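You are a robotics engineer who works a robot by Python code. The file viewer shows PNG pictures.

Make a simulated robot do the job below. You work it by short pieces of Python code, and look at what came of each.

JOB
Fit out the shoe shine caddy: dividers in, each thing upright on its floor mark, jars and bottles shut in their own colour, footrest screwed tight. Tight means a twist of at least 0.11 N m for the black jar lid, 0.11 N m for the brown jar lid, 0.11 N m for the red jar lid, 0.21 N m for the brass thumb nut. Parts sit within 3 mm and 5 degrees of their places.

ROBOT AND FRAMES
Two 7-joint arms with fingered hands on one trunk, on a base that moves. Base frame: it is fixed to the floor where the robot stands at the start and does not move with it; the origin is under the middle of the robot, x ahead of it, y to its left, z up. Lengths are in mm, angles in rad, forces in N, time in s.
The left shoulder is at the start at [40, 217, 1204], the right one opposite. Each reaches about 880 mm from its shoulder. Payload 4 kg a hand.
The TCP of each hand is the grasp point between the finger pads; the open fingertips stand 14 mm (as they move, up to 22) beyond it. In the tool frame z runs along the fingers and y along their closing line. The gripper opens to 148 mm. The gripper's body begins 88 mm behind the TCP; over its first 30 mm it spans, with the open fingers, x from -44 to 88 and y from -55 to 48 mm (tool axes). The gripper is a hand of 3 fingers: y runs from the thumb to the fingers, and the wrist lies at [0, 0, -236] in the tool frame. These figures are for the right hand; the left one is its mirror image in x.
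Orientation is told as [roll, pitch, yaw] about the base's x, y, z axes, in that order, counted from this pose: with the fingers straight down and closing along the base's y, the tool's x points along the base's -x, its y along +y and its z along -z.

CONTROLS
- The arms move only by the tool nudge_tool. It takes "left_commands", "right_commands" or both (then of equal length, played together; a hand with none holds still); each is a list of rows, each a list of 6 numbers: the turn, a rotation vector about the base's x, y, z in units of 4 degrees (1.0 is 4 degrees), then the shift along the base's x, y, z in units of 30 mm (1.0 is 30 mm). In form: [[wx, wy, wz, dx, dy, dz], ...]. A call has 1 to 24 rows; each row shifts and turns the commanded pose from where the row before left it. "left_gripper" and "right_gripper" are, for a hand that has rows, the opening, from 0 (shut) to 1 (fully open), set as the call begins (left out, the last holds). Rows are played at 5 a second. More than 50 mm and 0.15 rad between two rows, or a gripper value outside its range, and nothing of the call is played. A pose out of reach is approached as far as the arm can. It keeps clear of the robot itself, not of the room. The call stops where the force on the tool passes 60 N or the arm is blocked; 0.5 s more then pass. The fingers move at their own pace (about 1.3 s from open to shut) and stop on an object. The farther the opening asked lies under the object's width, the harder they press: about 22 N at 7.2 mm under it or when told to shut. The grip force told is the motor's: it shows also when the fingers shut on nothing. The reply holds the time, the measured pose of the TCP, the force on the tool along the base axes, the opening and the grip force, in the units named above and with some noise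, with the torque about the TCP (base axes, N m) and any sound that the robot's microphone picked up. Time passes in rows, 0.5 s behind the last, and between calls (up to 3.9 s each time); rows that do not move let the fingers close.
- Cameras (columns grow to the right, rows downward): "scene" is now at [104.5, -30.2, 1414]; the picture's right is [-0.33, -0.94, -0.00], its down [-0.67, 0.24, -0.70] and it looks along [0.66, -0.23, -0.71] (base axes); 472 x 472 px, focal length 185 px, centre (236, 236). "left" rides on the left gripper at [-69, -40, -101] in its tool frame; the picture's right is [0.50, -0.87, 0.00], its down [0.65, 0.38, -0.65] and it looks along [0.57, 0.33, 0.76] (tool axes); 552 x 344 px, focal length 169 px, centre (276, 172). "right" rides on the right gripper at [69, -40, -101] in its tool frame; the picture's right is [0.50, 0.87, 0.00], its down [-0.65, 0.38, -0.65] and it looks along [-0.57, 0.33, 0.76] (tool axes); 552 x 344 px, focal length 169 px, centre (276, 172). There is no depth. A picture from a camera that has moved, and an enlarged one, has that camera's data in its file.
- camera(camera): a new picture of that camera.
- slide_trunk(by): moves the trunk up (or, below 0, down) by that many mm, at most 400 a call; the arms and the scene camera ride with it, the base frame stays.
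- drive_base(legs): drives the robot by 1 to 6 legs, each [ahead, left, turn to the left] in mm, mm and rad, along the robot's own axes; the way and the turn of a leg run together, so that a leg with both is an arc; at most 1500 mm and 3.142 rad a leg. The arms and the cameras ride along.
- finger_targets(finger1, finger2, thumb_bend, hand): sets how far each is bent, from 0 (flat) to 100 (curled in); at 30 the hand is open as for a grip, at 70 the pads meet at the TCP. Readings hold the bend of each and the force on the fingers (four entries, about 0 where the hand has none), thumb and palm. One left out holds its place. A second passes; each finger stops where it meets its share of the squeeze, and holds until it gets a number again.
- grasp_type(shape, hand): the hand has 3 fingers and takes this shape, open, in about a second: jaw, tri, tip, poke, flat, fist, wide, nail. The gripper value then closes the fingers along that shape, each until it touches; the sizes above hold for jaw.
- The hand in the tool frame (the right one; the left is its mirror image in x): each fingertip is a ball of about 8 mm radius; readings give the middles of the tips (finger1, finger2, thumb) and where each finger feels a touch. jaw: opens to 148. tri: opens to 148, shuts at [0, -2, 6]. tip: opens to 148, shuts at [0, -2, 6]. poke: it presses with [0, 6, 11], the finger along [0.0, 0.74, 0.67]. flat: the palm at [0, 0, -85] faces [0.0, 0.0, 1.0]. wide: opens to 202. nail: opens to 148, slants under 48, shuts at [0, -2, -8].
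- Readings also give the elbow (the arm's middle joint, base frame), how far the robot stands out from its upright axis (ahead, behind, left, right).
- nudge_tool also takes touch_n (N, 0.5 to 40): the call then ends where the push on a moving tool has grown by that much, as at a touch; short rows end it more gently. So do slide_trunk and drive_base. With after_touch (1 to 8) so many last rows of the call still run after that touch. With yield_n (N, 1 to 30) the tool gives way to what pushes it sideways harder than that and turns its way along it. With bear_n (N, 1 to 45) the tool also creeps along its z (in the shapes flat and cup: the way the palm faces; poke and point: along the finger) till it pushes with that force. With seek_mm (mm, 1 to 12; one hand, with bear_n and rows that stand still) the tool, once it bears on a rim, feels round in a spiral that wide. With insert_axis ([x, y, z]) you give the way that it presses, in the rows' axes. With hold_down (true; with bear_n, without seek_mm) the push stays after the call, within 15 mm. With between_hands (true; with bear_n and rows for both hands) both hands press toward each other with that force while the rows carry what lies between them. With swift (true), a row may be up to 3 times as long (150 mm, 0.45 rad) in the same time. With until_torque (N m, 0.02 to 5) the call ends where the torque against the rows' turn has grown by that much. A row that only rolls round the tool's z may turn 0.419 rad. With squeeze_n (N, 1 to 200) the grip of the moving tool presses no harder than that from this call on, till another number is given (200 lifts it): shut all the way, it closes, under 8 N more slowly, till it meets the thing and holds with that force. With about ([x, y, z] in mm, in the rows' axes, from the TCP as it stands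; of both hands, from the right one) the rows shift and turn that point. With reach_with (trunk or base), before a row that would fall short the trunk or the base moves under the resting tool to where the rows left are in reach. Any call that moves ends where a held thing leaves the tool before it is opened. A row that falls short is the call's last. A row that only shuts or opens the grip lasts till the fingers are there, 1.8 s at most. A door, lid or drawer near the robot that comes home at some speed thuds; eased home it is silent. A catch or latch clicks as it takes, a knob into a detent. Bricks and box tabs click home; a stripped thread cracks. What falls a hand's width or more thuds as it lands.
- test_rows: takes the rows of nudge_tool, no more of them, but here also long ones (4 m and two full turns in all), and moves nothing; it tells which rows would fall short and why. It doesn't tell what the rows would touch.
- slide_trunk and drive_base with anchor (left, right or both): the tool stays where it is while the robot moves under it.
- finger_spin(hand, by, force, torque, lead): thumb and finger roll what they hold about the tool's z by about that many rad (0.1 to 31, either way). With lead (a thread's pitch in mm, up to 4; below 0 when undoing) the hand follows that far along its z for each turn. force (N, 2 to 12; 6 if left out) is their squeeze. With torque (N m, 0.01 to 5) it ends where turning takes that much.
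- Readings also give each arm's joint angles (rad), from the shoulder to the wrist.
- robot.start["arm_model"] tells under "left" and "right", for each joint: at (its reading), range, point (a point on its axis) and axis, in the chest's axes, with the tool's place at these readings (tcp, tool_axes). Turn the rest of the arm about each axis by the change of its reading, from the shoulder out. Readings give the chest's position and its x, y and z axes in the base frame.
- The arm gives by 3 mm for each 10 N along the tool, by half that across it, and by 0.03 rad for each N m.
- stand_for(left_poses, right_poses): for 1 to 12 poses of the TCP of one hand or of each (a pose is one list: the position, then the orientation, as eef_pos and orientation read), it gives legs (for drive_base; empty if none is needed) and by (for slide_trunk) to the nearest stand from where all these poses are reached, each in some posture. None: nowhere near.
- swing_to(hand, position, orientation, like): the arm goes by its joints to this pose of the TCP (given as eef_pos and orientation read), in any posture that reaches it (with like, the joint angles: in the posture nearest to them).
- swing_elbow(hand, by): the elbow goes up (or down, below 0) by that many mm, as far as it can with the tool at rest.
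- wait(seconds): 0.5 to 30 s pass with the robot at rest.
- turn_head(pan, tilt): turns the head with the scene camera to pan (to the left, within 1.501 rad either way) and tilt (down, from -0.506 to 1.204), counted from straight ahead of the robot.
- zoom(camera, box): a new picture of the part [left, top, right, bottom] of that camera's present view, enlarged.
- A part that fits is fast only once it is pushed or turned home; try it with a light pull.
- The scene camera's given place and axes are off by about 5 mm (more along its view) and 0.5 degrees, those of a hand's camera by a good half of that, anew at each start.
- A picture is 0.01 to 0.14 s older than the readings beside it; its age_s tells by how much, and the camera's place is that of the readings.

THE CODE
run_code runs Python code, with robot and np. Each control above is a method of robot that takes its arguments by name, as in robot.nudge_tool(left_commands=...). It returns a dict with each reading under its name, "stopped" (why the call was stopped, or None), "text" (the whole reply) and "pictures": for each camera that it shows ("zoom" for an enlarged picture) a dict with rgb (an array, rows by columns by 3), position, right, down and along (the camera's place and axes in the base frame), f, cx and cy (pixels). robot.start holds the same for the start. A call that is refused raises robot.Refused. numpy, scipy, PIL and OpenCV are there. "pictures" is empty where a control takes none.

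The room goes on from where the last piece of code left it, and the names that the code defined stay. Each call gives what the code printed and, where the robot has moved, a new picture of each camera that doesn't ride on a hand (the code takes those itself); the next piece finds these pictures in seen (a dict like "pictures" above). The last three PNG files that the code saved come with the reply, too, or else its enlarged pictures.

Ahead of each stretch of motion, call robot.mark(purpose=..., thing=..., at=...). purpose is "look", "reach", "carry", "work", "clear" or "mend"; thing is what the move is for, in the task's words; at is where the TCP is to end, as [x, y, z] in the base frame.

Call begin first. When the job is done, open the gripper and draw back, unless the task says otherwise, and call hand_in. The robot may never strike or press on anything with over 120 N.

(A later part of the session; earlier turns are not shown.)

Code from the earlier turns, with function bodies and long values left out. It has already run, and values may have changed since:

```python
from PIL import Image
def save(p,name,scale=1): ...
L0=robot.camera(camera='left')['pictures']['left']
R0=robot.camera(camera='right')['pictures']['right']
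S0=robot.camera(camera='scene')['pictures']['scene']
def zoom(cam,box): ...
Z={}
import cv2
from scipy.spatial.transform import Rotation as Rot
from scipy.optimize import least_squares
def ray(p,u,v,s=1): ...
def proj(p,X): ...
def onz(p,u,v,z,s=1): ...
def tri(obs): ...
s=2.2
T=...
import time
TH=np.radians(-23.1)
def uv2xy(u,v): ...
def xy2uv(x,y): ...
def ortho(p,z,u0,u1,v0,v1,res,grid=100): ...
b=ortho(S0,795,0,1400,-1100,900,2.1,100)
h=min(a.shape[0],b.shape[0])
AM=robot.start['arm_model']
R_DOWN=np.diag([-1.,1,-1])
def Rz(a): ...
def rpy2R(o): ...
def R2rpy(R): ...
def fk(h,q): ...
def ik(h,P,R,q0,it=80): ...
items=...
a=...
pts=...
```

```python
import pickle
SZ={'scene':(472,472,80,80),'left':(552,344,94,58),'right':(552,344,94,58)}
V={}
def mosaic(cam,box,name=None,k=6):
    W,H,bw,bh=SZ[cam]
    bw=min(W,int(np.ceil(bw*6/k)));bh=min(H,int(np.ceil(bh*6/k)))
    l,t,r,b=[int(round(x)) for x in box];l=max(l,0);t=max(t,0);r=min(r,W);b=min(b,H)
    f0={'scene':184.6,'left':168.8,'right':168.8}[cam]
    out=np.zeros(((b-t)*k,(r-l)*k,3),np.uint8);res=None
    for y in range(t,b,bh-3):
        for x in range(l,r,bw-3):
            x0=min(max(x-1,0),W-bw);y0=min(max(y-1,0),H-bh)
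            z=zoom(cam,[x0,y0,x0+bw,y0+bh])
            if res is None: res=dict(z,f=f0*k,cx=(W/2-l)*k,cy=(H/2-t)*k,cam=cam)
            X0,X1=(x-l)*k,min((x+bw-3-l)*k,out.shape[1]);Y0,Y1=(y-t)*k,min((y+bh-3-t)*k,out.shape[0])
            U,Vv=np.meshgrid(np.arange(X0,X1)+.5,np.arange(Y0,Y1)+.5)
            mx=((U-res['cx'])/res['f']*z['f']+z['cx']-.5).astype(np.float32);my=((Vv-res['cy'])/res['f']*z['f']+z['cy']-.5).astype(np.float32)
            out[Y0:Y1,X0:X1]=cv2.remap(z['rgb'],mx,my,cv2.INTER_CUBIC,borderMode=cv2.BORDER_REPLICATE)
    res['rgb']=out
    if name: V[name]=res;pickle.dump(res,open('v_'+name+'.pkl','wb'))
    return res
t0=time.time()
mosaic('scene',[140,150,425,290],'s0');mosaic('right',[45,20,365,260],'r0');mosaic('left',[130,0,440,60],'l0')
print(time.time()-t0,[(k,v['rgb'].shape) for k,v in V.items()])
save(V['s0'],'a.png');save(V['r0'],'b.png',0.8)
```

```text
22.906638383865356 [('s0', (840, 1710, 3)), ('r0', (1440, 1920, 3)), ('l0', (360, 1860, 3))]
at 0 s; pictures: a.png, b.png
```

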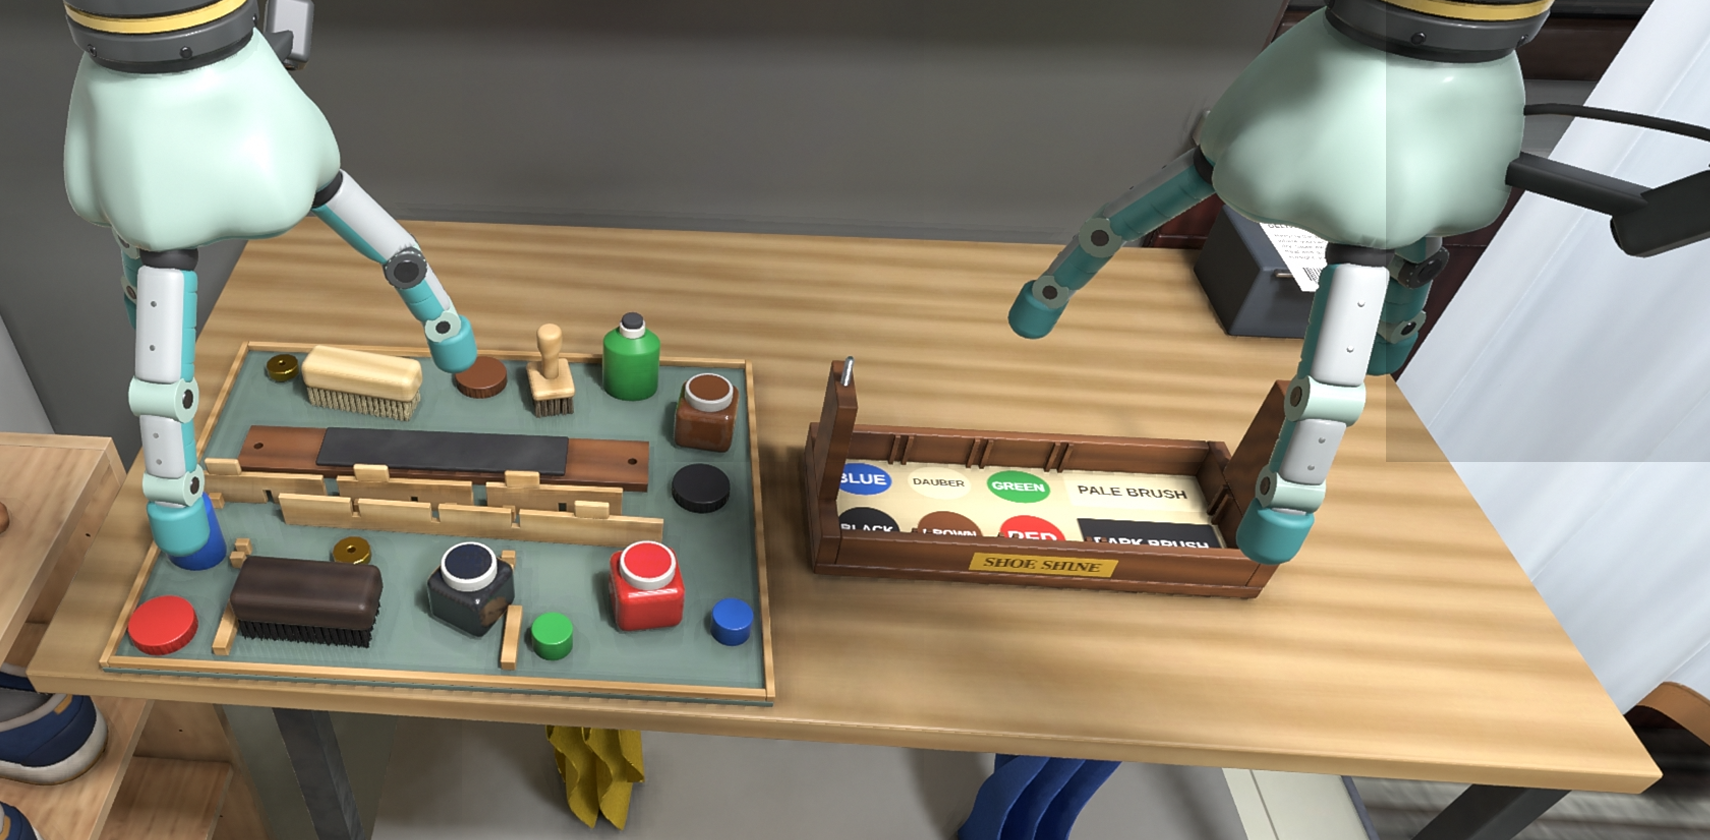

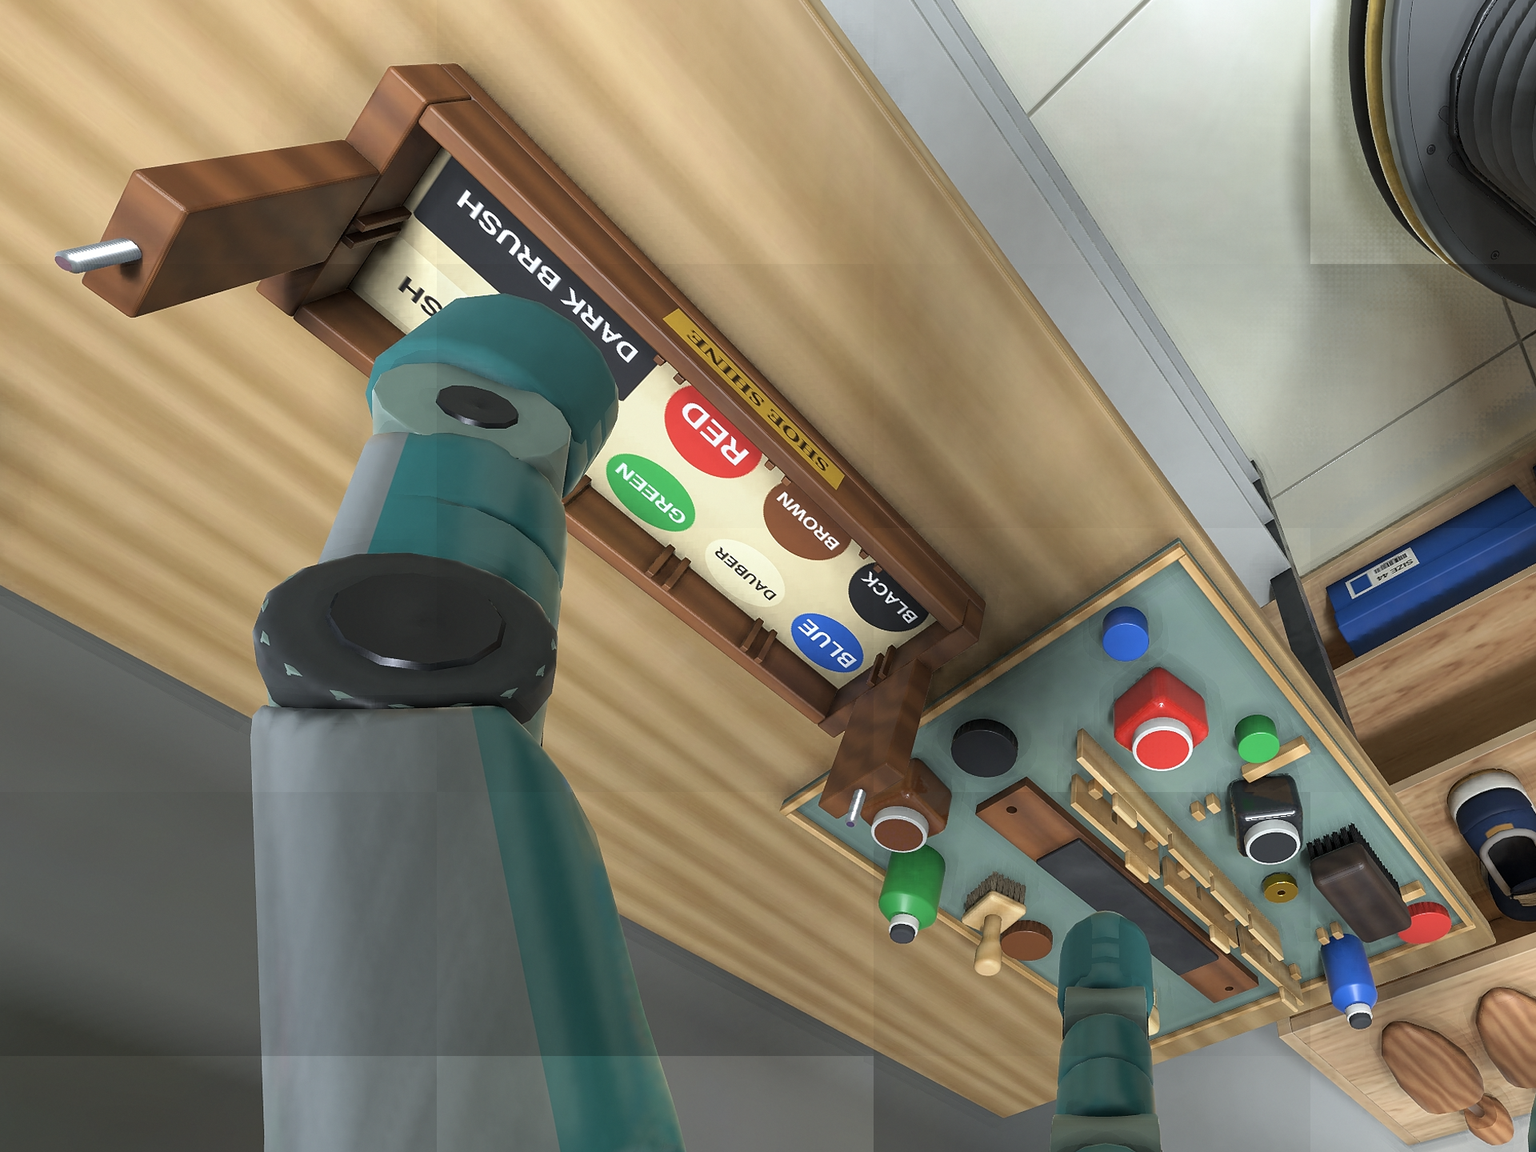

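```python
def W(u,v,z): return np.r_[uv2xy(u,v),z]
def T_(P): P=np.asarray(P,float);return np.r_[xy2uv(P[0],P[1]),P[2]]
def Ryaw(deg): return Rz(TH+np.radians(deg))@R_DOWN
def chk(ub,vb,hd,zs,q0=None):
    C=W(ub,vb,zs);Rc=Rz(TH+np.radians(hd))
    for k,v in items.items():
        P=Rc.T@(W(*v)-C)
        q,e=ik('left',P,Rc.T@Ryaw(hd),AM['left']['at'],200)
        p,R,pts,axs=fk('left',q)
        print(k,round(e,3),np.round(q,2).tolist(),'elbow',T_(Rc@pts[3]+C).round())
chk(230,-160,-27,1150)
```

```text
long 0.0 [1.62, 1.46, -1.95, 2.26, -2.25, 1.57, -1.21] elbow [ 584.  309. 1142.]
c1 0.0 [1.76, 1.91, -1.96, 1.77, -2.18, 1.66, -2.19] elbow [ 439.  376. 1120.]
c3 0.0 [1.63, 1.45, -1.95, 2.19, -2.21, 1.56, -1.27] elbow [ 588.  306. 1143.]
red 0.018 [1.59, 1.3, -1.92, 2.49, -2.33, 1.64, -0.83] elbow [ 629.  268. 1142.]
brown 0.0 [1.61, 1.04, -1.86, 1.78, -2.07, 1.57, -1.3] elbow [ 684.  192. 1151.]
gcap 0.111 [1.56, 1.53, -2.1, 2.49, -2.47, 1.53, -0.93] elbow [ 562.  325. 1134.]
bluecap 0.0 [1.47, 1.04, -1.93, 2.48, -2.44, 1.61, -0.55] elbow [ 681.  193. 1119.]
brlid 0.0 [1.58, 1.28, -1.96, 1.41, -1.91, 1.42, -1.86] elbow [ 633.  264. 1140.]
rlid 0.0 [1.6, 2.23, -1.96, 2.02, -2.19, 1.49, -2.18] elbow [ 320.  383. 1131.]
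gb 0.0 [1.64, 1.09, -1.89, 1.52, -1.99, 1.57, -1.61] elbow [ 676.  206. 1154.]
pale 0.0 [1.7, 1.44, -2.03, 1.33, -1.91, 1.5, -2.14] elbow [ 590.  305. 1147.]
nut2 0.0 [1.61, 1.38, -2.1, 0.98, -1.67, 1.39, -2.44] elbow [ 605.  292. 1139.]
cBlue 0.0 [1.62, 0.78, -1.8, 1.89, -2.09, 1.65, -0.96] elbow [ 717.  103. 1159.]
cPale 0.0 [1.55, 0.2, -1.77, 1.26, -2.02, 1.65, -1.01] elbow [ 704. -109. 1138.]
cDark 0.0 [1.55, 0.2, -1.76, 1.5, -2.07, 1.65, -0.77] elbow [ 705. -107. 1138.]
studR 0.0 [1.7, 0.02, -1.73, 1.11, -1.94, 1.81, -1.06] elbow [ 675. -165. 1196.]
at 0 s; pictures: none, as the robot has not moved
```

```python
LAST={}
def rep(r,h='left',extra=()):
    LAST.update({k:v for k,v in r.items() if k not in('pictures','text')})
    R=rpy2R(r[h+'_orientation']);rv=Rot.from_matrix(Rz(-TH)@R@R_DOWN.T).as_euler('xyz',degrees=True)
    print('t',r['time'],'stop',r['stopped'],'|',h,'uvz',T_(r[h+'_eef_pos']),'rpy',np.round(rv,2).tolist(),'F',T_(r[h+'_ft_force']),'Tq',np.round(T_(r[h+'_wrist_torque']),3).tolist(),'w',r[h+'_gripper_width'],'gf',r[h+'_finger_force'])
    for k in extra: print('   ',k,r.get(k))
tg=uv2xy(225,-170);x0,y0,h0=robot.start['robot x, y, heading'];th=TH+np.radians(-22)-h0
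d=Rz(-h0)[:2,:2]@(tg-[x0,y0]);al=Rz(-th/2)[:2,:2]@d*(th/2)/np.sin(th/2)
print(al,th)
hand_end=np.r_[tg,0]+Rz(th)@np.array(robot.start['left_eef_pos'])
robot.mark(purpose='reach',thing='long divider',at=hand_end.round().tolist())
r=robot.drive_base(legs=[[float(al[0]),float(al[1]),float(th)]]);rep(r)
r=robot.turn_head(pan=0.35,tilt=0.9);print(r['text'])
```

```text
[ 225.8 -176.5] -0.7841434926494426
t 3.0 stop None | left uvz [ 680.2 -388.4 1101.8] rpy [0.17, 0.17, -22.51] F [ 0.3 -0.3  0.4] Tq [-0.01, 0.05, 0.02] w 147.8 gf 0.1
time: 4.4
left_eef_pos: [474.4, -623.5, 1102.5]
left_orientation: [0.002, 0.001, -0.796]
left_ft_force: [-0.1, 0.7, -0.3]
left_wrist_torque: [0.02, 0.0, 0.0]
left_gripper_width: 147.8
left_finger_force: 0.2
left_shape: jaw
left_bend: [30.0, 30.0, 30.0]
left_finger forces: [0.0, 0.1, 0.0, 0.0, 0.0, 0.0]
left_fingertips: [[-70.9, 41.2, 6.2], [71.0, 40.1, 5.6], [0.1, -82.2, 5.9]]
left_joint angles: [1.906, 0.113, -1.648, 1.372, -1.876, 1.955, -0.958]
left_elbow: [577.7, -357.6, 1325.4]
right_eef_pos: [103.3, -783.6, 1109.1]
right_orientation: [0.004, 0.001, -0.796]
right_ft_force: [0.2, 0.0, -0.5]
right_wrist_torque: [0.01, -0.02, -0.03]
right_gripper_width: 147.8
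right_finger_force: 0.1
right_shape: jaw
right_bend: [30.0, 30.0, 30.0]
right_finger forces: [0.0, 0.1, 0.0, 0.1, 0.0, 0.1]
right_fingertips: [[71.4, 41.2, 6.5], [-71.5, 40.8, 4.9], [0.0, -82.9, 6.4]]
right_joint angles: [-0.161, 2.243, 0.115, 2.04, -1.407, 1.449, 1.614]
right_elbow: [-142.1, -669.0, 1427.5]
trunk travel left (down, up): [-375.0, 131.0]
robot x, y, heading: [138.7, -241.7, -0.797]
stands out: [601.0, 276.0, 290.0, 583.0]
chest position: [141.7, -247.3, 1203.3]
chest axes: [[0.6997, -0.7145, -0.004], [0.7145, 0.6997, 0.0019], [0.0015, -0.0042, 1.0]]
head pan, tilt: [0.353, 0.899]
at 4 s; pictures: scene
```

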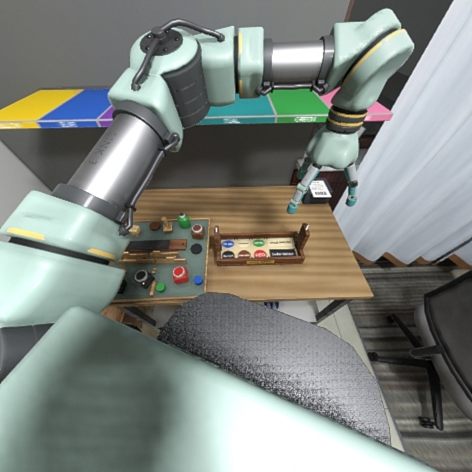

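```python
L1=robot.camera(camera='left')['pictures']['left'];R1=robot.camera(camera='right')['pictures']['right'];S1=robot.camera(camera='scene')['pictures']['scene']
mosaic('scene',[105,140,380,305],'s1')
save(V['s1'],'a.png');Image.fromarray(np.hstack([L1['rgb'],R1['rgb']])).resize((1656,516),Image.LANCZOS).save('b.png')
```

```text
at 4 s; pictures: a.png, b.png
```

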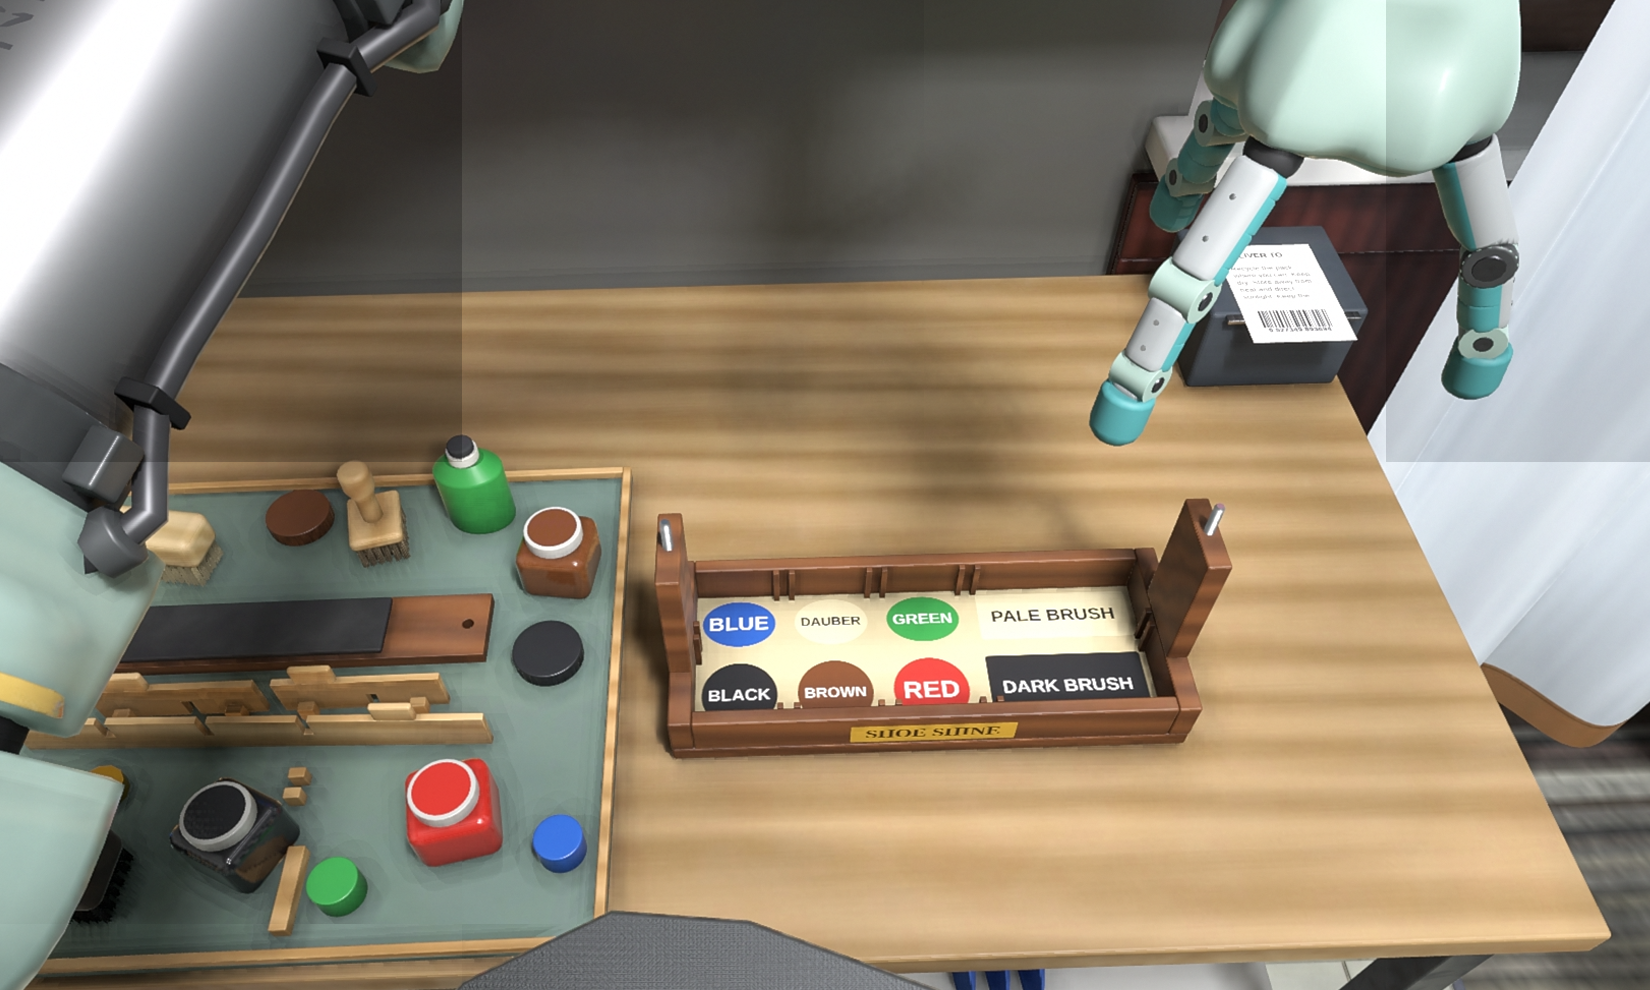

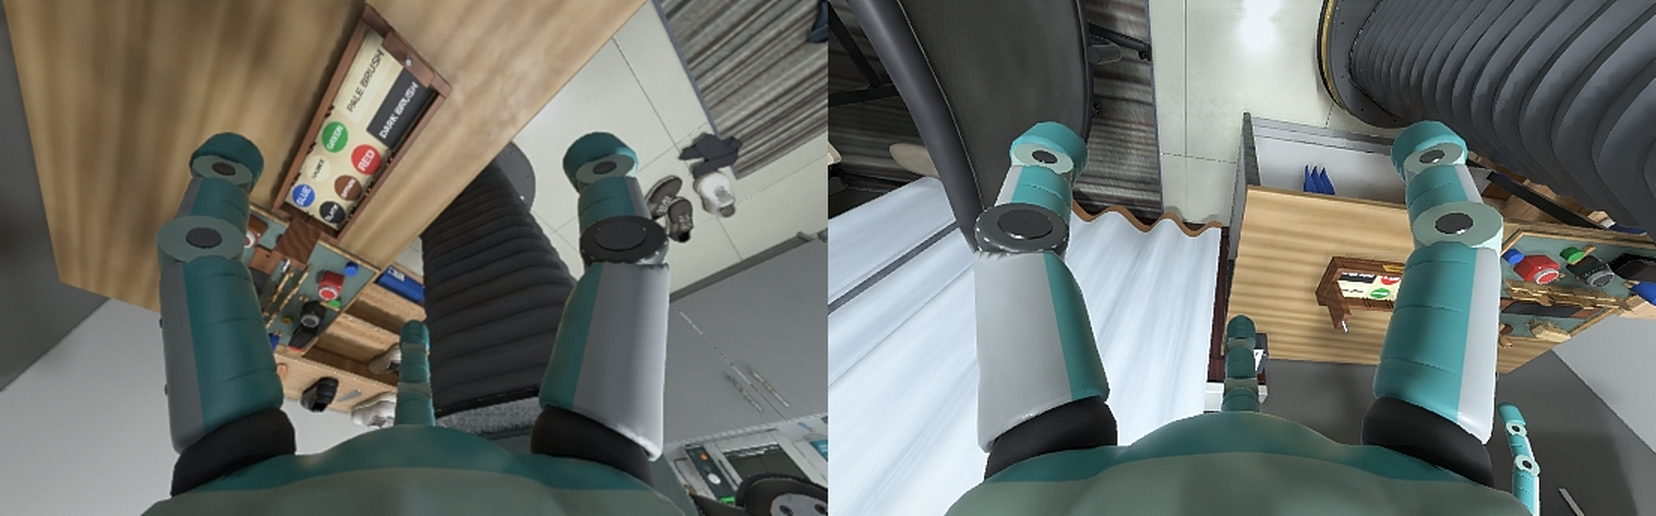

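```python
mosaic('left',[160,0,310,240],'l1');mosaic('right',[315,145,552,235],'r1')
save(V['l1'],'a.png');save(V['r1'],'b.png')
```

```text
at 4 s; pictures: a.png, b.png
```

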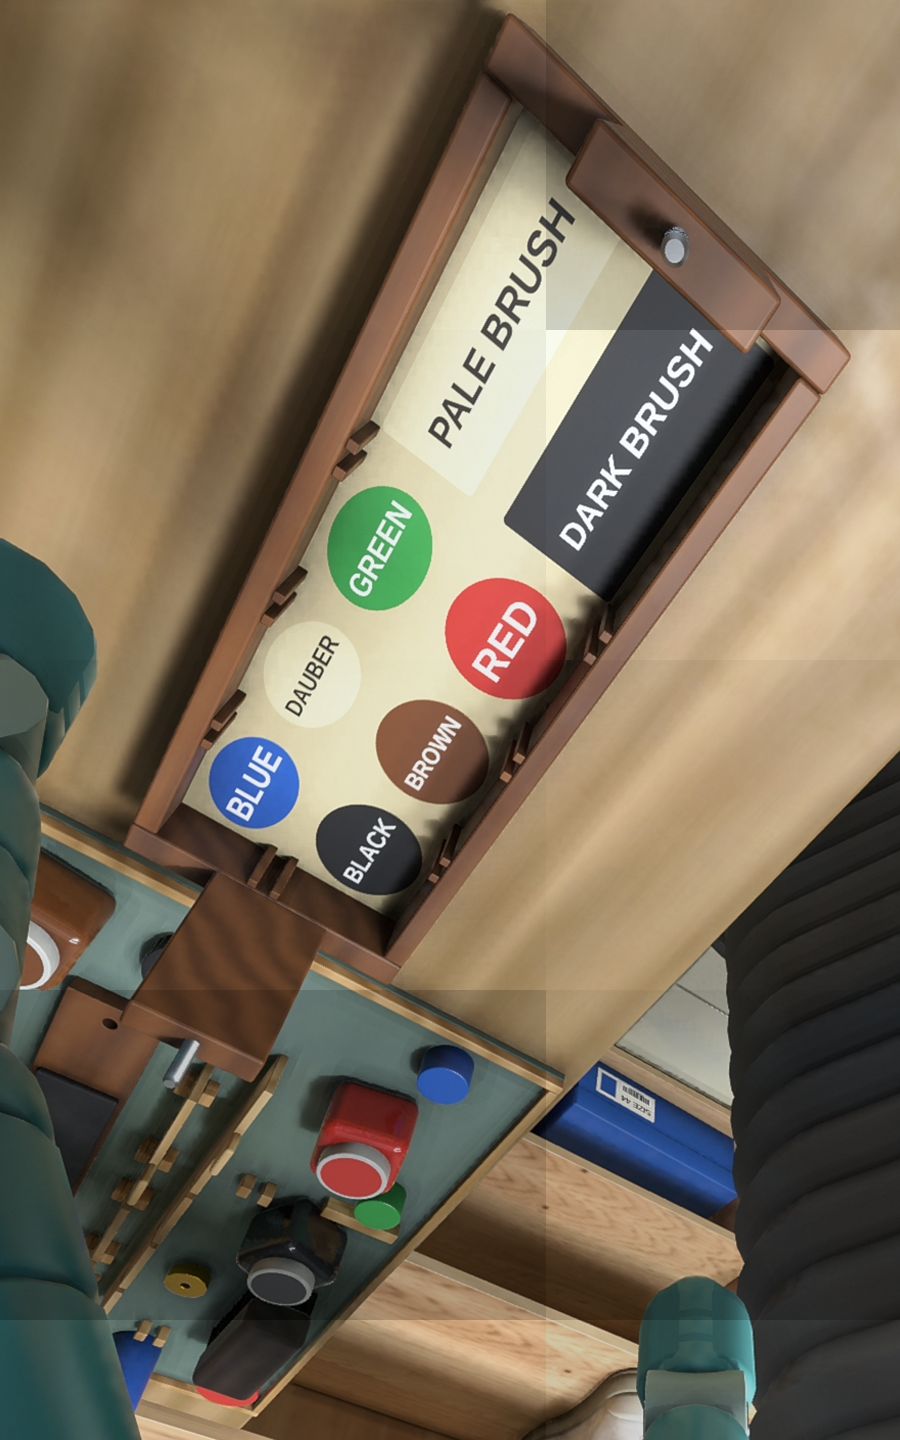

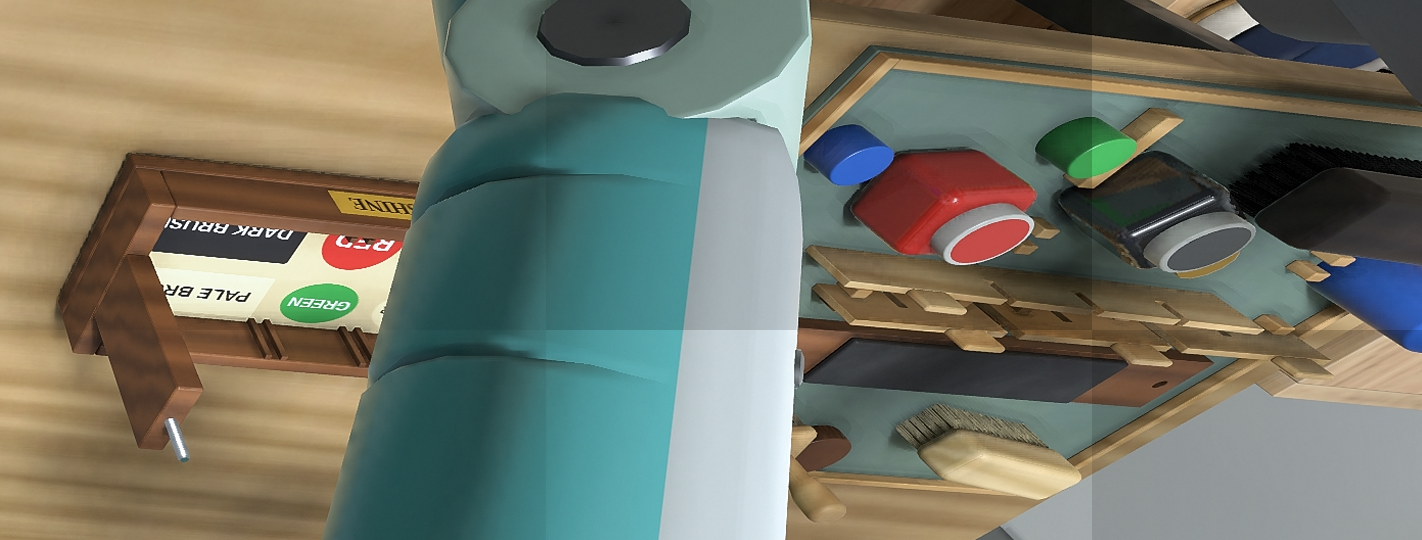

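```python
OBS={'s0':dict(GREEN=(1018,486),DAUB=(938,482),studL=(850,359),red=(648,561),black=(468,563),brown=(709,386),bluecap=(732,613),greencap=(552,629),blacklid=(700,484),holeR=(632,461),holeL=(259,445),nut1=(351,549),greenb=(632,319),trayFR=(774,692),tabFR=(1662,773)),
'r0':{k:(a/.8,b/.8) for k,(a,b) in dict(GREEN=(650,493),DAUB=(745,573),BLUE=(827,643),studL=(850,824),studR=(66,263),red=(1162,748),black=(1272,846),brown=(899,833),bluecap=(1126,640),greencap=(1258,746),blacklid=(984,749),holeR=(1011,810),holeL=(1229,989),nut1=(1281,892),greenb=(902,934),trayFR=(1180,545)).items()},
's1':dict(GREEN=(922,618),DAUB=(830,621),BLUE=(739,624),studL=(665,523),studR=(1219,508),red=(442,790),black=(218,813),brown=(553,529),bluecap=(559,837),greencap=(333,881),blacklid=(547,649),holeR=(468,624),greenb=(459,444),tabFR=(1610,935)),
'l1':dict(GREEN=(380,548),DAUB=(312,675),BLUE=(254,783),studR=(674,250),studL=(169,1083),red=(351,1175),black=(279,1284),bluecap=(443,1080),holeR=(110,1024),nut1=(186,1285),trayFR=(563,1087)),
'r1':dict(GREEN=(319,302),studR=(184,458),red=(988,240),black=(1211,250),bluecap=(862,163),greencap=(1104,157),holeL=(1159,384),trayFR=(888,55))}
CAL={c:np.zeros(6) for c in SZ};DV={}
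RT=Rz(-TH)   # base -> table axes
def cor(p,cal=None,dv=None,name=None):
    """corrected camera, in TABLE frame (u,v,z)"""
    c=(CAL[p['cam']] if cal is None else cal)+(DV.get(name,0) if dv is None else dv)
    M=np.array([p['right'],p['down'],p['along']]).T;U,_,Vt=np.linalg.svd(M);M=RT@U@Vt
    pos=RT@p['position']+M@c[3:];M=M@Rot.from_rotvec(c[:3]/1000).as_matrix()
    return dict(p,position=pos,right=M[:,0],down=M[:,1],along=M[:,2])
def C(n): return cor(V[n],name=n)
def ba0():
    names=sorted({k for o in OBS.values() for k in o})
    X0=np.array([tri([(C(n),*OBS[n][k],1) for n in OBS if k in OBS[n]])[0] for k in names])
    cams=list(SZ)
    def f(x):
        cal={c:x[6*i:6*i+6] for i,c in enumerate(cams)};X=x[18:].reshape(-1,3);res=[]
        for n,o in OBS.items():
            p=cor(V[n],cal[V[n]['cam']],0)
            res.append(((proj(p,X[[names.index(k) for k in o]])-np.array(list(o.values())))/1.2).ravel())
        for c in cams: res.append(cal[c]/(np.array([8,8,8,4,4,6.]) *(1 if c=='scene' else .6)))
        return np.concatenate(res)
    s=least_squares(f,np.r_[np.zeros(18),X0.ravel()],loss='soft_l1')
    sd=np.sqrt(np.diag(np.linalg.inv(s.jac.T@s.jac)))
    for i,c in enumerate(cams): CAL[c]=s.x[6*i:6*i+6];print(c,CAL[c],sd[6*i:6*i+6])
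    print('rms',np.sqrt(np.mean(s.fun[:-18]**2))*1.2,np.abs(s.fun).max())
    return dict(zip(names,s.x[18:].reshape(-1,3))),sd[18:].reshape(-1,3)
PT,sd=ba0()
for (k,v),e in zip(PT.items(),sd): print(k,v,e)
```

```text
scene [-13.7  -5.3   1.    1.8  -1.1   8.8] [2.8 2.2 1.9 2.  2.3 2.3]
left [-0.1 -1.2 -1.   0.7  0.9  1.9] [2.6 2.6 2.9 1.8 2.1 2.4]
right [-2.6 -0.5  2.   1.5  1.8  2.2] [2.4 1.5 1.7 1.6 1.9 2. ]
rms 0.8301672635969711 4.422352727921748
BLUE [ 754.6 -165.3  796.8] [2.1 1.8 2.8]
DAUB [ 754.2 -226.1  796.5] [2.1 1.8 2.7]
GREEN [ 753.8 -287.4  796.4] [2.1 1.7 2.7]
black [611.3 122.8 837.5] [1.9 2.1 2.7]
blacklid [740.5 -39.5 794.8] [2.4 2.  3.3]
bluecap [603.8 -60.  804. ] [1.8 1.7 2.6]
brown [807.6 -44.4 838.4] [2.6 2.1 3.1]
greenb [867.8  20.7 858.6] [2.9 2.3 3.1]
greencap [582.8  63.9 804.7] [1.9 1.9 2.6]
holeL [762.4 319.7 796.1] [2.6 2.6 2.9]
holeR [761.9  14.7 797.9] [2.2 2.  2.8]
nut1 [650.1 218.2 800.6] [2.2 2.2 2.9]
red [620.7   0.5 836.9] [1.9 1.8 2.6]
studL [ 724.2 -130.1  937.9] [1.9 1.8 2.5]
studR [ 722.  -434.4  936.9] [1.9 1.7 2.5]
tabFR [ 530.4 -648.1  783.2] [2.2 3.3 4.1]
trayFR [545.2 -87.3 791.6] [1.7 1.6 2.6]
at 4 s; pictures: none, as the robot has not moved
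```

```python
S0['cam']='scene';S1['cam']='scene'
print('shelf',tri([(cor(S0),679,249,2),(cor(S1),276,115,1)]),tri([(cor(S0),866,254,2),(cor(S1),391,113,1)]))
def orthoT(p,z,u0,u1,v0,v1,res,grid=10,lab=20):
    us=u1-(np.arange(int((u1-u0)/res))+.5)*res;vs=v1-(np.arange(int((v1-v0)/res))+.5)*res
    Vv,U=np.meshgrid(vs,us);P=np.stack([U,Vv,np.full_like(U,z,dtype=float)],-1)
    q=proj(p,P).astype(np.float32)-0.5;q[((P-p['position'])@p['along'])<1]=-10
    im=cv2.remap(p['rgb'],q[...,0],q[...,1],cv2.INTER_CUBIC)
    if grid:
        for u in np.arange(np.ceil(u0/grid)*grid,u1,grid):
            for v in np.arange(np.ceil(v0/grid)*grid,v1,grid):
                r=int((u1-u)/res);c=int((v1-v)/res);im[max(r-1,0):r+1,max(c-1,0):c+1]=(255,0,255)
        for u in np.arange(np.ceil(u0/lab)*lab,u1,lab): cv2.putText(im,str(int(u)),(2,int((u1-u)/res)+4),0,0.4,(255,255,0),1)
        for v in np.arange(np.ceil(v0/lab)*lab,v1,lab): cv2.putText(im,str(int(v)),(int((v1-v)/res)-12,10),0,0.4,(255,255,0),1)
    return im
Image.fromarray(np.vstack([orthoT(C(n),815,655,735,-20,380,0.27) for n in ('s0','s1','r0','l1')])).save('a.png')
```

```text
shelf (array([ 909.5, -316.8, 1196.5]), array([1.9, 1.9])) (array([ 885.1, -626.7, 1201.3]), array([0., 0.]))
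at 4 s; pictures: a.png
```

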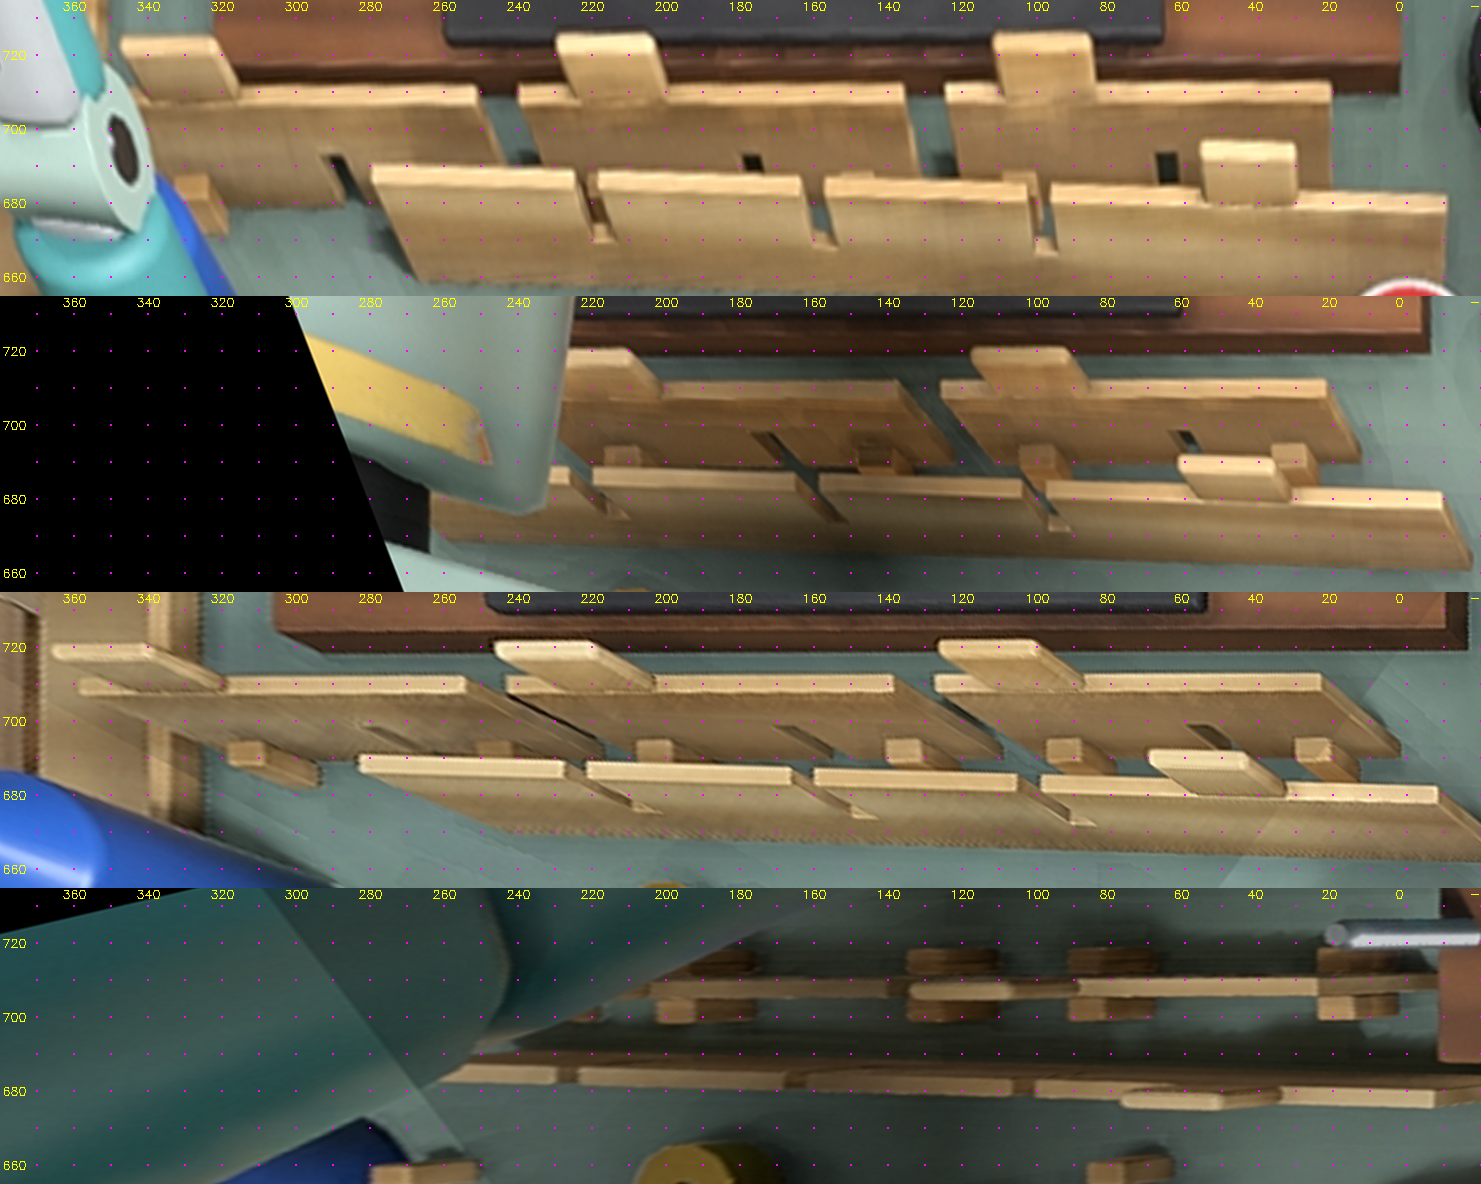

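```python
LAST.update({k:v for k,v in r.items() if k not in('pictures','text')})
def RY(psi,tilt=(0,0)):
    """tool axes in table frame; tilt = rotation about table u, v (deg)"""
    return Rot.from_rotvec(np.radians([tilt[0],tilt[1],0])).as_matrix()@Rz(np.radians(psi))@R_DOWN
def pose(h='left',r=None):
    r=r or LAST;return RT@np.array(r[h+'_eef_pos']),RT@rpy2R(r[h+'_orientation'])
def yaw_of(R): M=R@R_DOWN.T;return np.degrees(np.arctan2(M[1,0],M[0,0]))
def rows_from(Ps,Rs):
    rows=[]
    for i in range(1,len(Ps)):
        w=RT.T@Rot.from_matrix(Rs[i]@Rs[i-1].T).as_rotvec()/np.radians(4);d=RT.T@(Ps[i]-Ps[i-1])/30
        rows.append([float(x) for x in np.r_[w,d]])
    return rows
def plan(pts,R=None,dpsi=None,h='left',step=40,astep=0.13,rad=25,ease=True,rot_span=(0,1),n=None):
    P0,R0=pose(h);pts=[P0]+[np.array(p,float) for p in pts]
    path=[pts[0]]
    for i in range(1,len(pts)-1):
        a,b,c=pts[i-1:i+2];l1=np.linalg.norm(b-a);l2=np.linalg.norm(c-b)
        if l1<1e-6 or l2<1e-6: continue
        p=b+(a-b)/l1*min(rad,l1*.45);q=b+(c-b)/l2*min(rad,l2*.45)
        path+=[(1-t)**2*p+2*t*(1-t)*b+t*t*q for t in np.linspace(0,1,9)]
    path=np.array(path+[pts[-1]]);s=np.r_[0,np.cumsum(np.linalg.norm(np.diff(path,axis=0),axis=1)+1e-9)]
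    R=R0 if R is None else R
    if dpsi is None: dpsi=(yaw_of(R)-yaw_of(R0)+180)%360-180
    else: dpsi=dpsi+((yaw_of(R)-yaw_of(R0)-dpsi+180)%360-180)
    dz=np.radians(dpsi);rest=Rot.from_matrix(R@(Rz(dz)@R0).T).as_rotvec()
    ang=np.hypot(dz,np.linalg.norm(rest))
    def build(n):
        w=np.minimum(np.minimum(np.arange(n)+1,n-np.arange(n)),2.5) if ease else np.ones(n)
        t=np.r_[0,np.cumsum(w)]/w.sum()
        Ps=np.stack([np.interp(t*s[-1],s,path[:,k]) for k in range(3)],1)
        tr=np.clip((t-rot_span[0])/(rot_span[1]-rot_span[0]),0,1)
        return Ps,[Rot.from_rotvec(rest*x).as_matrix()@Rz(dz*x)@R0 for x in tr],np.diff(t).max()*s[-1],np.diff(tr).max()*ang
    if n is None:
        n=1
        while True:
            Ps,Rs,ms,ma=build(n)
            if ms<=step and ma<=astep: break
            n+=1
    else: Ps,Rs,ms,ma=build(n)
    return Ps,Rs
def go(pts,R=None,dpsi=None,h='left',grip=None,test=True,hold=0,quiet=False,kw={},**pk):
    Ps,Rs=plan(pts,R,dpsi,h,**pk);rows=rows_from(Ps,Rs)+[[0.]*6]*hold
    chunks=[rows[i:i+24] for i in range(0,len(rows),24)]
    if test:
        t=robot.test_rows(**{h+'_commands':chunks[0]})
        if 'short' in t['text'] and 'no row' not in t['text'].lower() and 'none' not in t['text'].lower():
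            print('TEST:',t['text']);return None
    for c in chunks:
        a={h+'_commands':c};a.update(kw)
        if grip is not None: a[h+'_gripper']=float(np.clip(grip/148,0,1));grip=None
        r=robot.nudge_tool(**a)
        LAST.update({k:v for k,v in r.items() if k not in('pictures','text')});LAST['text']=r['text'];LAST['pics']=r['pictures']
        if r['stopped']: break
    if not quiet: rep(r,h)
    return r
def mark(purpose,thing,at): robot.mark(purpose=purpose,thing=thing,at=W(*at).round().tolist())
Ps,Rs=plan([(690,-255,1010)],RY(15))
t=robot.test_rows(left_commands=rows_from(Ps,Rs));print(t)
```

```text
{'stopped': None, 'text': 'every row is in reach\nleft fingertips at the last pose, as now bent (base frame): [[611.0, -472.0, 1005.0], [470.0, -452.0, 1005.0], [523.0, -584.0, 1005.0]]', 'every row is in reach': '', 'left fingertips at the last pose, as now bent (base frame)': [[611.0, -472.0, 1005.0], [470.0, -452.0, 1005.0], [523.0, -584.0, 1005.0]], 'pictures': {}}
at 4 s; pictures: scene
```

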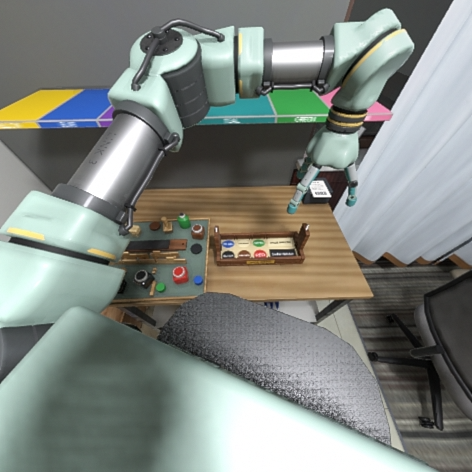

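```python
import inspect
def go(pts,R=None,dpsi=None,h='left',grip=None,test=True,hold=0,quiet=False,kw={},**pk):
    Ps,Rs=plan(pts,R,dpsi,h,**pk);rows=rows_from(Ps,Rs)+[[0.]*6]*hold
    chunks=[rows[i:i+24] for i in range(0,len(rows),24)]
    if test:
        t=robot.test_rows(**{h+'_commands':chunks[0]})
        if 'every row is in reach' not in t['text']:
            raise RuntimeError('TEST: '+t['text'])
    for c in chunks:
        a={h+'_commands':c};a.update(kw)
        if grip is not None: a[h+'_gripper']=float(np.clip(grip/148,0,1));grip=None
        r=robot.nudge_tool(**a)
        LAST.update({k:v for k,v in r.items() if k not in('pictures',)});LAST['pics']=r['pictures']
        if r['stopped']: break
    if not quiet: rep(r,h)
    return r
def box_for(cam,pts,pad=6):
    p=robot.camera(camera=cam)['pictures'][cam];p['cam']=cam
    q=proj(cor(p),np.array(pts,float));return [q[:,0].min()-pad,q[:,1].min()-pad,q[:,0].max()+pad,q[:,1].max()+pad]
def corners(u0,u1,v0,v1,z0,z1): return [(u,v,z) for u in(u0,u1) for v in(v0,v1) for z in(z0,z1)]
def shot(cam,name,bx,k=6):
    m=mosaic(cam,box_for(cam,corners(*bx)),None,k);m['state']={k_:v for k_,v in LAST.items() if k_!='pics'}
    V[name]=m;pickle.dump(m,open('v_'+name+'.pkl','wb'));return m
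mark('reach','long divider',(684,100,815))
r=go([(705,-290,1020)],RY(8))
m=shot('left','l2',(655,795,-450,-115,785,900));print(m['rgb'].shape);save(m,'a.png',min(1,1600/m['rgb'].shape[1]))
```

```text
t 6.9 stop None | left uvz [ 704.1 -286.6 1023.2] rpy [0.29, 0.11, 8.09] F [-0.6  0.1 -0.9] Tq [0.03, -0.02, 0.01] w 147.8 gf 0.1
(1050, 1992, 3)
at 7 s; pictures: scene, a.png
```

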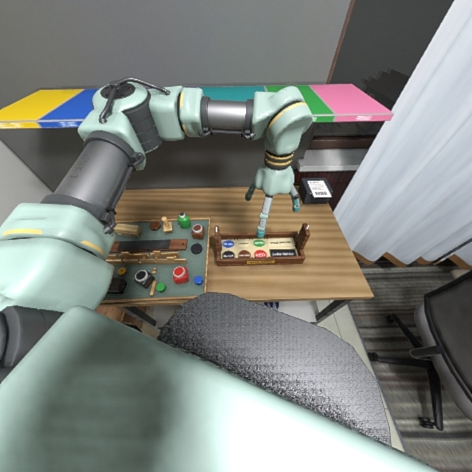

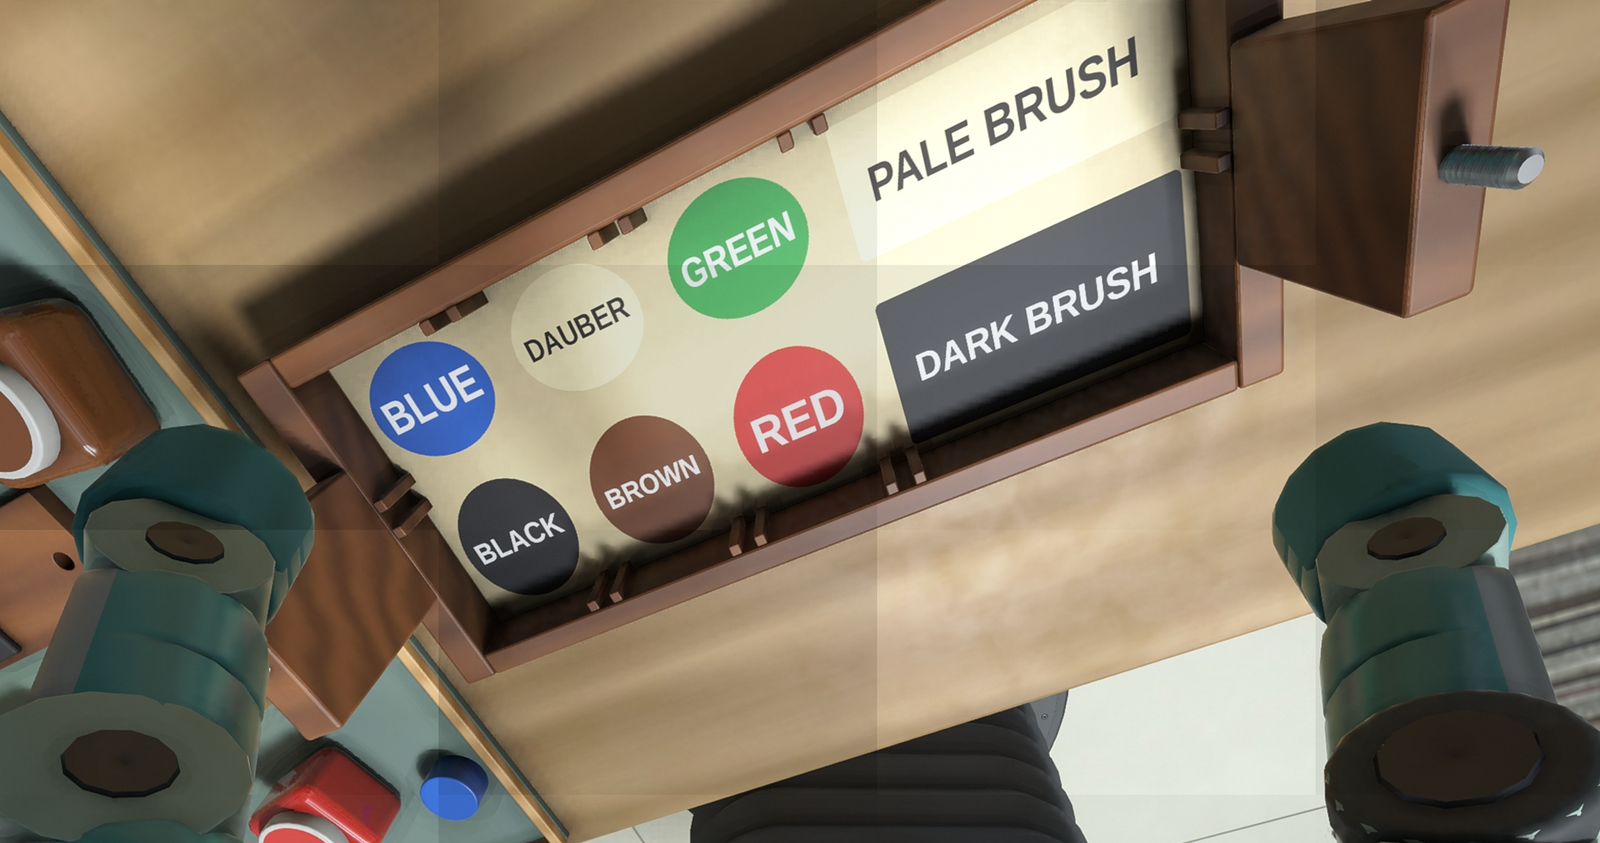

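```python
CAMT={'left':np.array([-69,-40,-101.]),'right':np.array([69,-40,-101.])}
def camrel(p,st,h='left'):
    R=rpy2R(st[h+'_orientation']);M=np.array([p['right'],p['down'],p['along']]).T
    return R.T@(p['position']-np.array(st[h+'_eef_pos'])),R.T@M
np.set_printoptions(precision=4)
print(camrel(V['l0'],robot.start));print(camrel(V['l2'],LAST));print(camrel(LAST['pics']['left'],LAST) if 'left' in LAST['pics'] else LAST['pics'].keys())
print(V['l2']['position'],robot.camera(camera='left')['pictures']['left']['position'],robot.camera(camera='left')['text'])
np.set_printoptions(precision=1)
print(LAST['text'])
```

```text
(array([ -68.4612,  -38.6642, -102.1775]), array([[ 0.5015,  0.6534,  0.567 ],
       [-0.8652,  0.3807,  0.3265],
       [-0.0024, -0.6542,  0.7563]]))
(array([ -68.4523,  -39.6885, -100.3368]), array([[ 0.5013,  0.6547,  0.5658],
       [-0.8653,  0.3807,  0.3261],
       [-0.0019, -0.6531,  0.7573]]))
dict_keys([])
[ 591.1 -596.5 1123.2] [ 591.1 -596.5 1123.2] taken
time: 6.9
left_eef_pos: [535.2, -539.9, 1023.2]
left_orientation: [0.005, 0.002, -0.262]
left_ft_force: [-0.5, 0.3, -0.9]
left_wrist_torque: [0.02, -0.03, 0.01]
left_gripper_width: 147.8
left_finger_force: 0.1
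left_shape: jaw
left_bend: [30.0, 30.0, 30.0]
left_finger forces: [0.1, 0.0, 0.0, 0.0, 0.0, 0.0]
left_fingertips: [[-70.9, 41.2, 6.2], [71.0, 40.1, 5.6], [0.1, -82.2, 5.9]]
left_joint angles: [1.749, 0.408, -1.648, 1.719, -2.005, 1.871, -0.332]
left_elbow: [644.5, -279.8, 1266.3]
right_eef_pos: [103.4, -783.4, 1109.1]
right_orientation: [0.004, 0.001, -0.796]
right_ft_force: [0.5, -0.6, -0.6]
right_wrist_torque: [-0.01, 0.01, -0.06]
right_gripper_width: 147.8
right_finger_force: 0.0
right_shape: jaw
right_bend: [30.0, 30.0, 30.0]
right_finger forces: [0.0, 0.0, 0.0, 0.1, 0.1, 0.0]
right_fingertips: [[71.4, 41.2, 6.5], [-71.5, 40.8, 4.9], [0.0, -82.9, 6.4]]
right_joint angles: [-0.161, 2.241, 0.113, 2.039, -1.407, 1.449, 1.613]
right_elbow: [-141.3, -668.7, 1425.0]
left joints allow a turn about the tool's z of: [2.618, -3.84]
trunk travel left (down, up): [-375.0, 131.0]
robot x, y, heading: [138.7, -241.7, -0.797]
stands out: [598.0, 276.0, 395.0, 582.0]
chest position: [142.1, -245.8, 1202.5]
chest axes: [[0.6997, -0.7144, -0.0039], [0.7144, 0.6997, 0.0012], [0.0019, -0.0037, 1.0]]
head pan, tilt: [0.353, 0.899]
at 7 s; pictures: none, as the robot has not moved
```

```python
r=go([(705,-30,975)],RY(52),grip=60)
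print(r['left_fingertips'],r['left_bend'])
m=shot('left','l3',(560,800,-330,330,785,840));print(m['rgb'].shape);save(m,'a.png',min(1,1700/m['rgb'].shape[1]))
P,R=pose();m=shot('scene','s3',(P[0]-80,P[0]+80,P[1]-90,P[1]+90,P[2]-20,P[2]+130));save(m,'b.png')
```

```text
t 9.4 stop None | left uvz [704.4 -29.5 971.5] rpy [-0.06, -0.23, 51.63] F [ 0.4 -0.5 -0.7] Tq [0.003, -0.032, 0.03] w 60.6 gf 0.1
[[-31.7, 19.2, 6.1], [31.6, 19.3, 6.2], [-0.7, -37.9, 7.0]] [54.0, 54.0, 53.0]
(1314, 3024, 3)
at 9 s; pictures: scene, a.png, b.png
```

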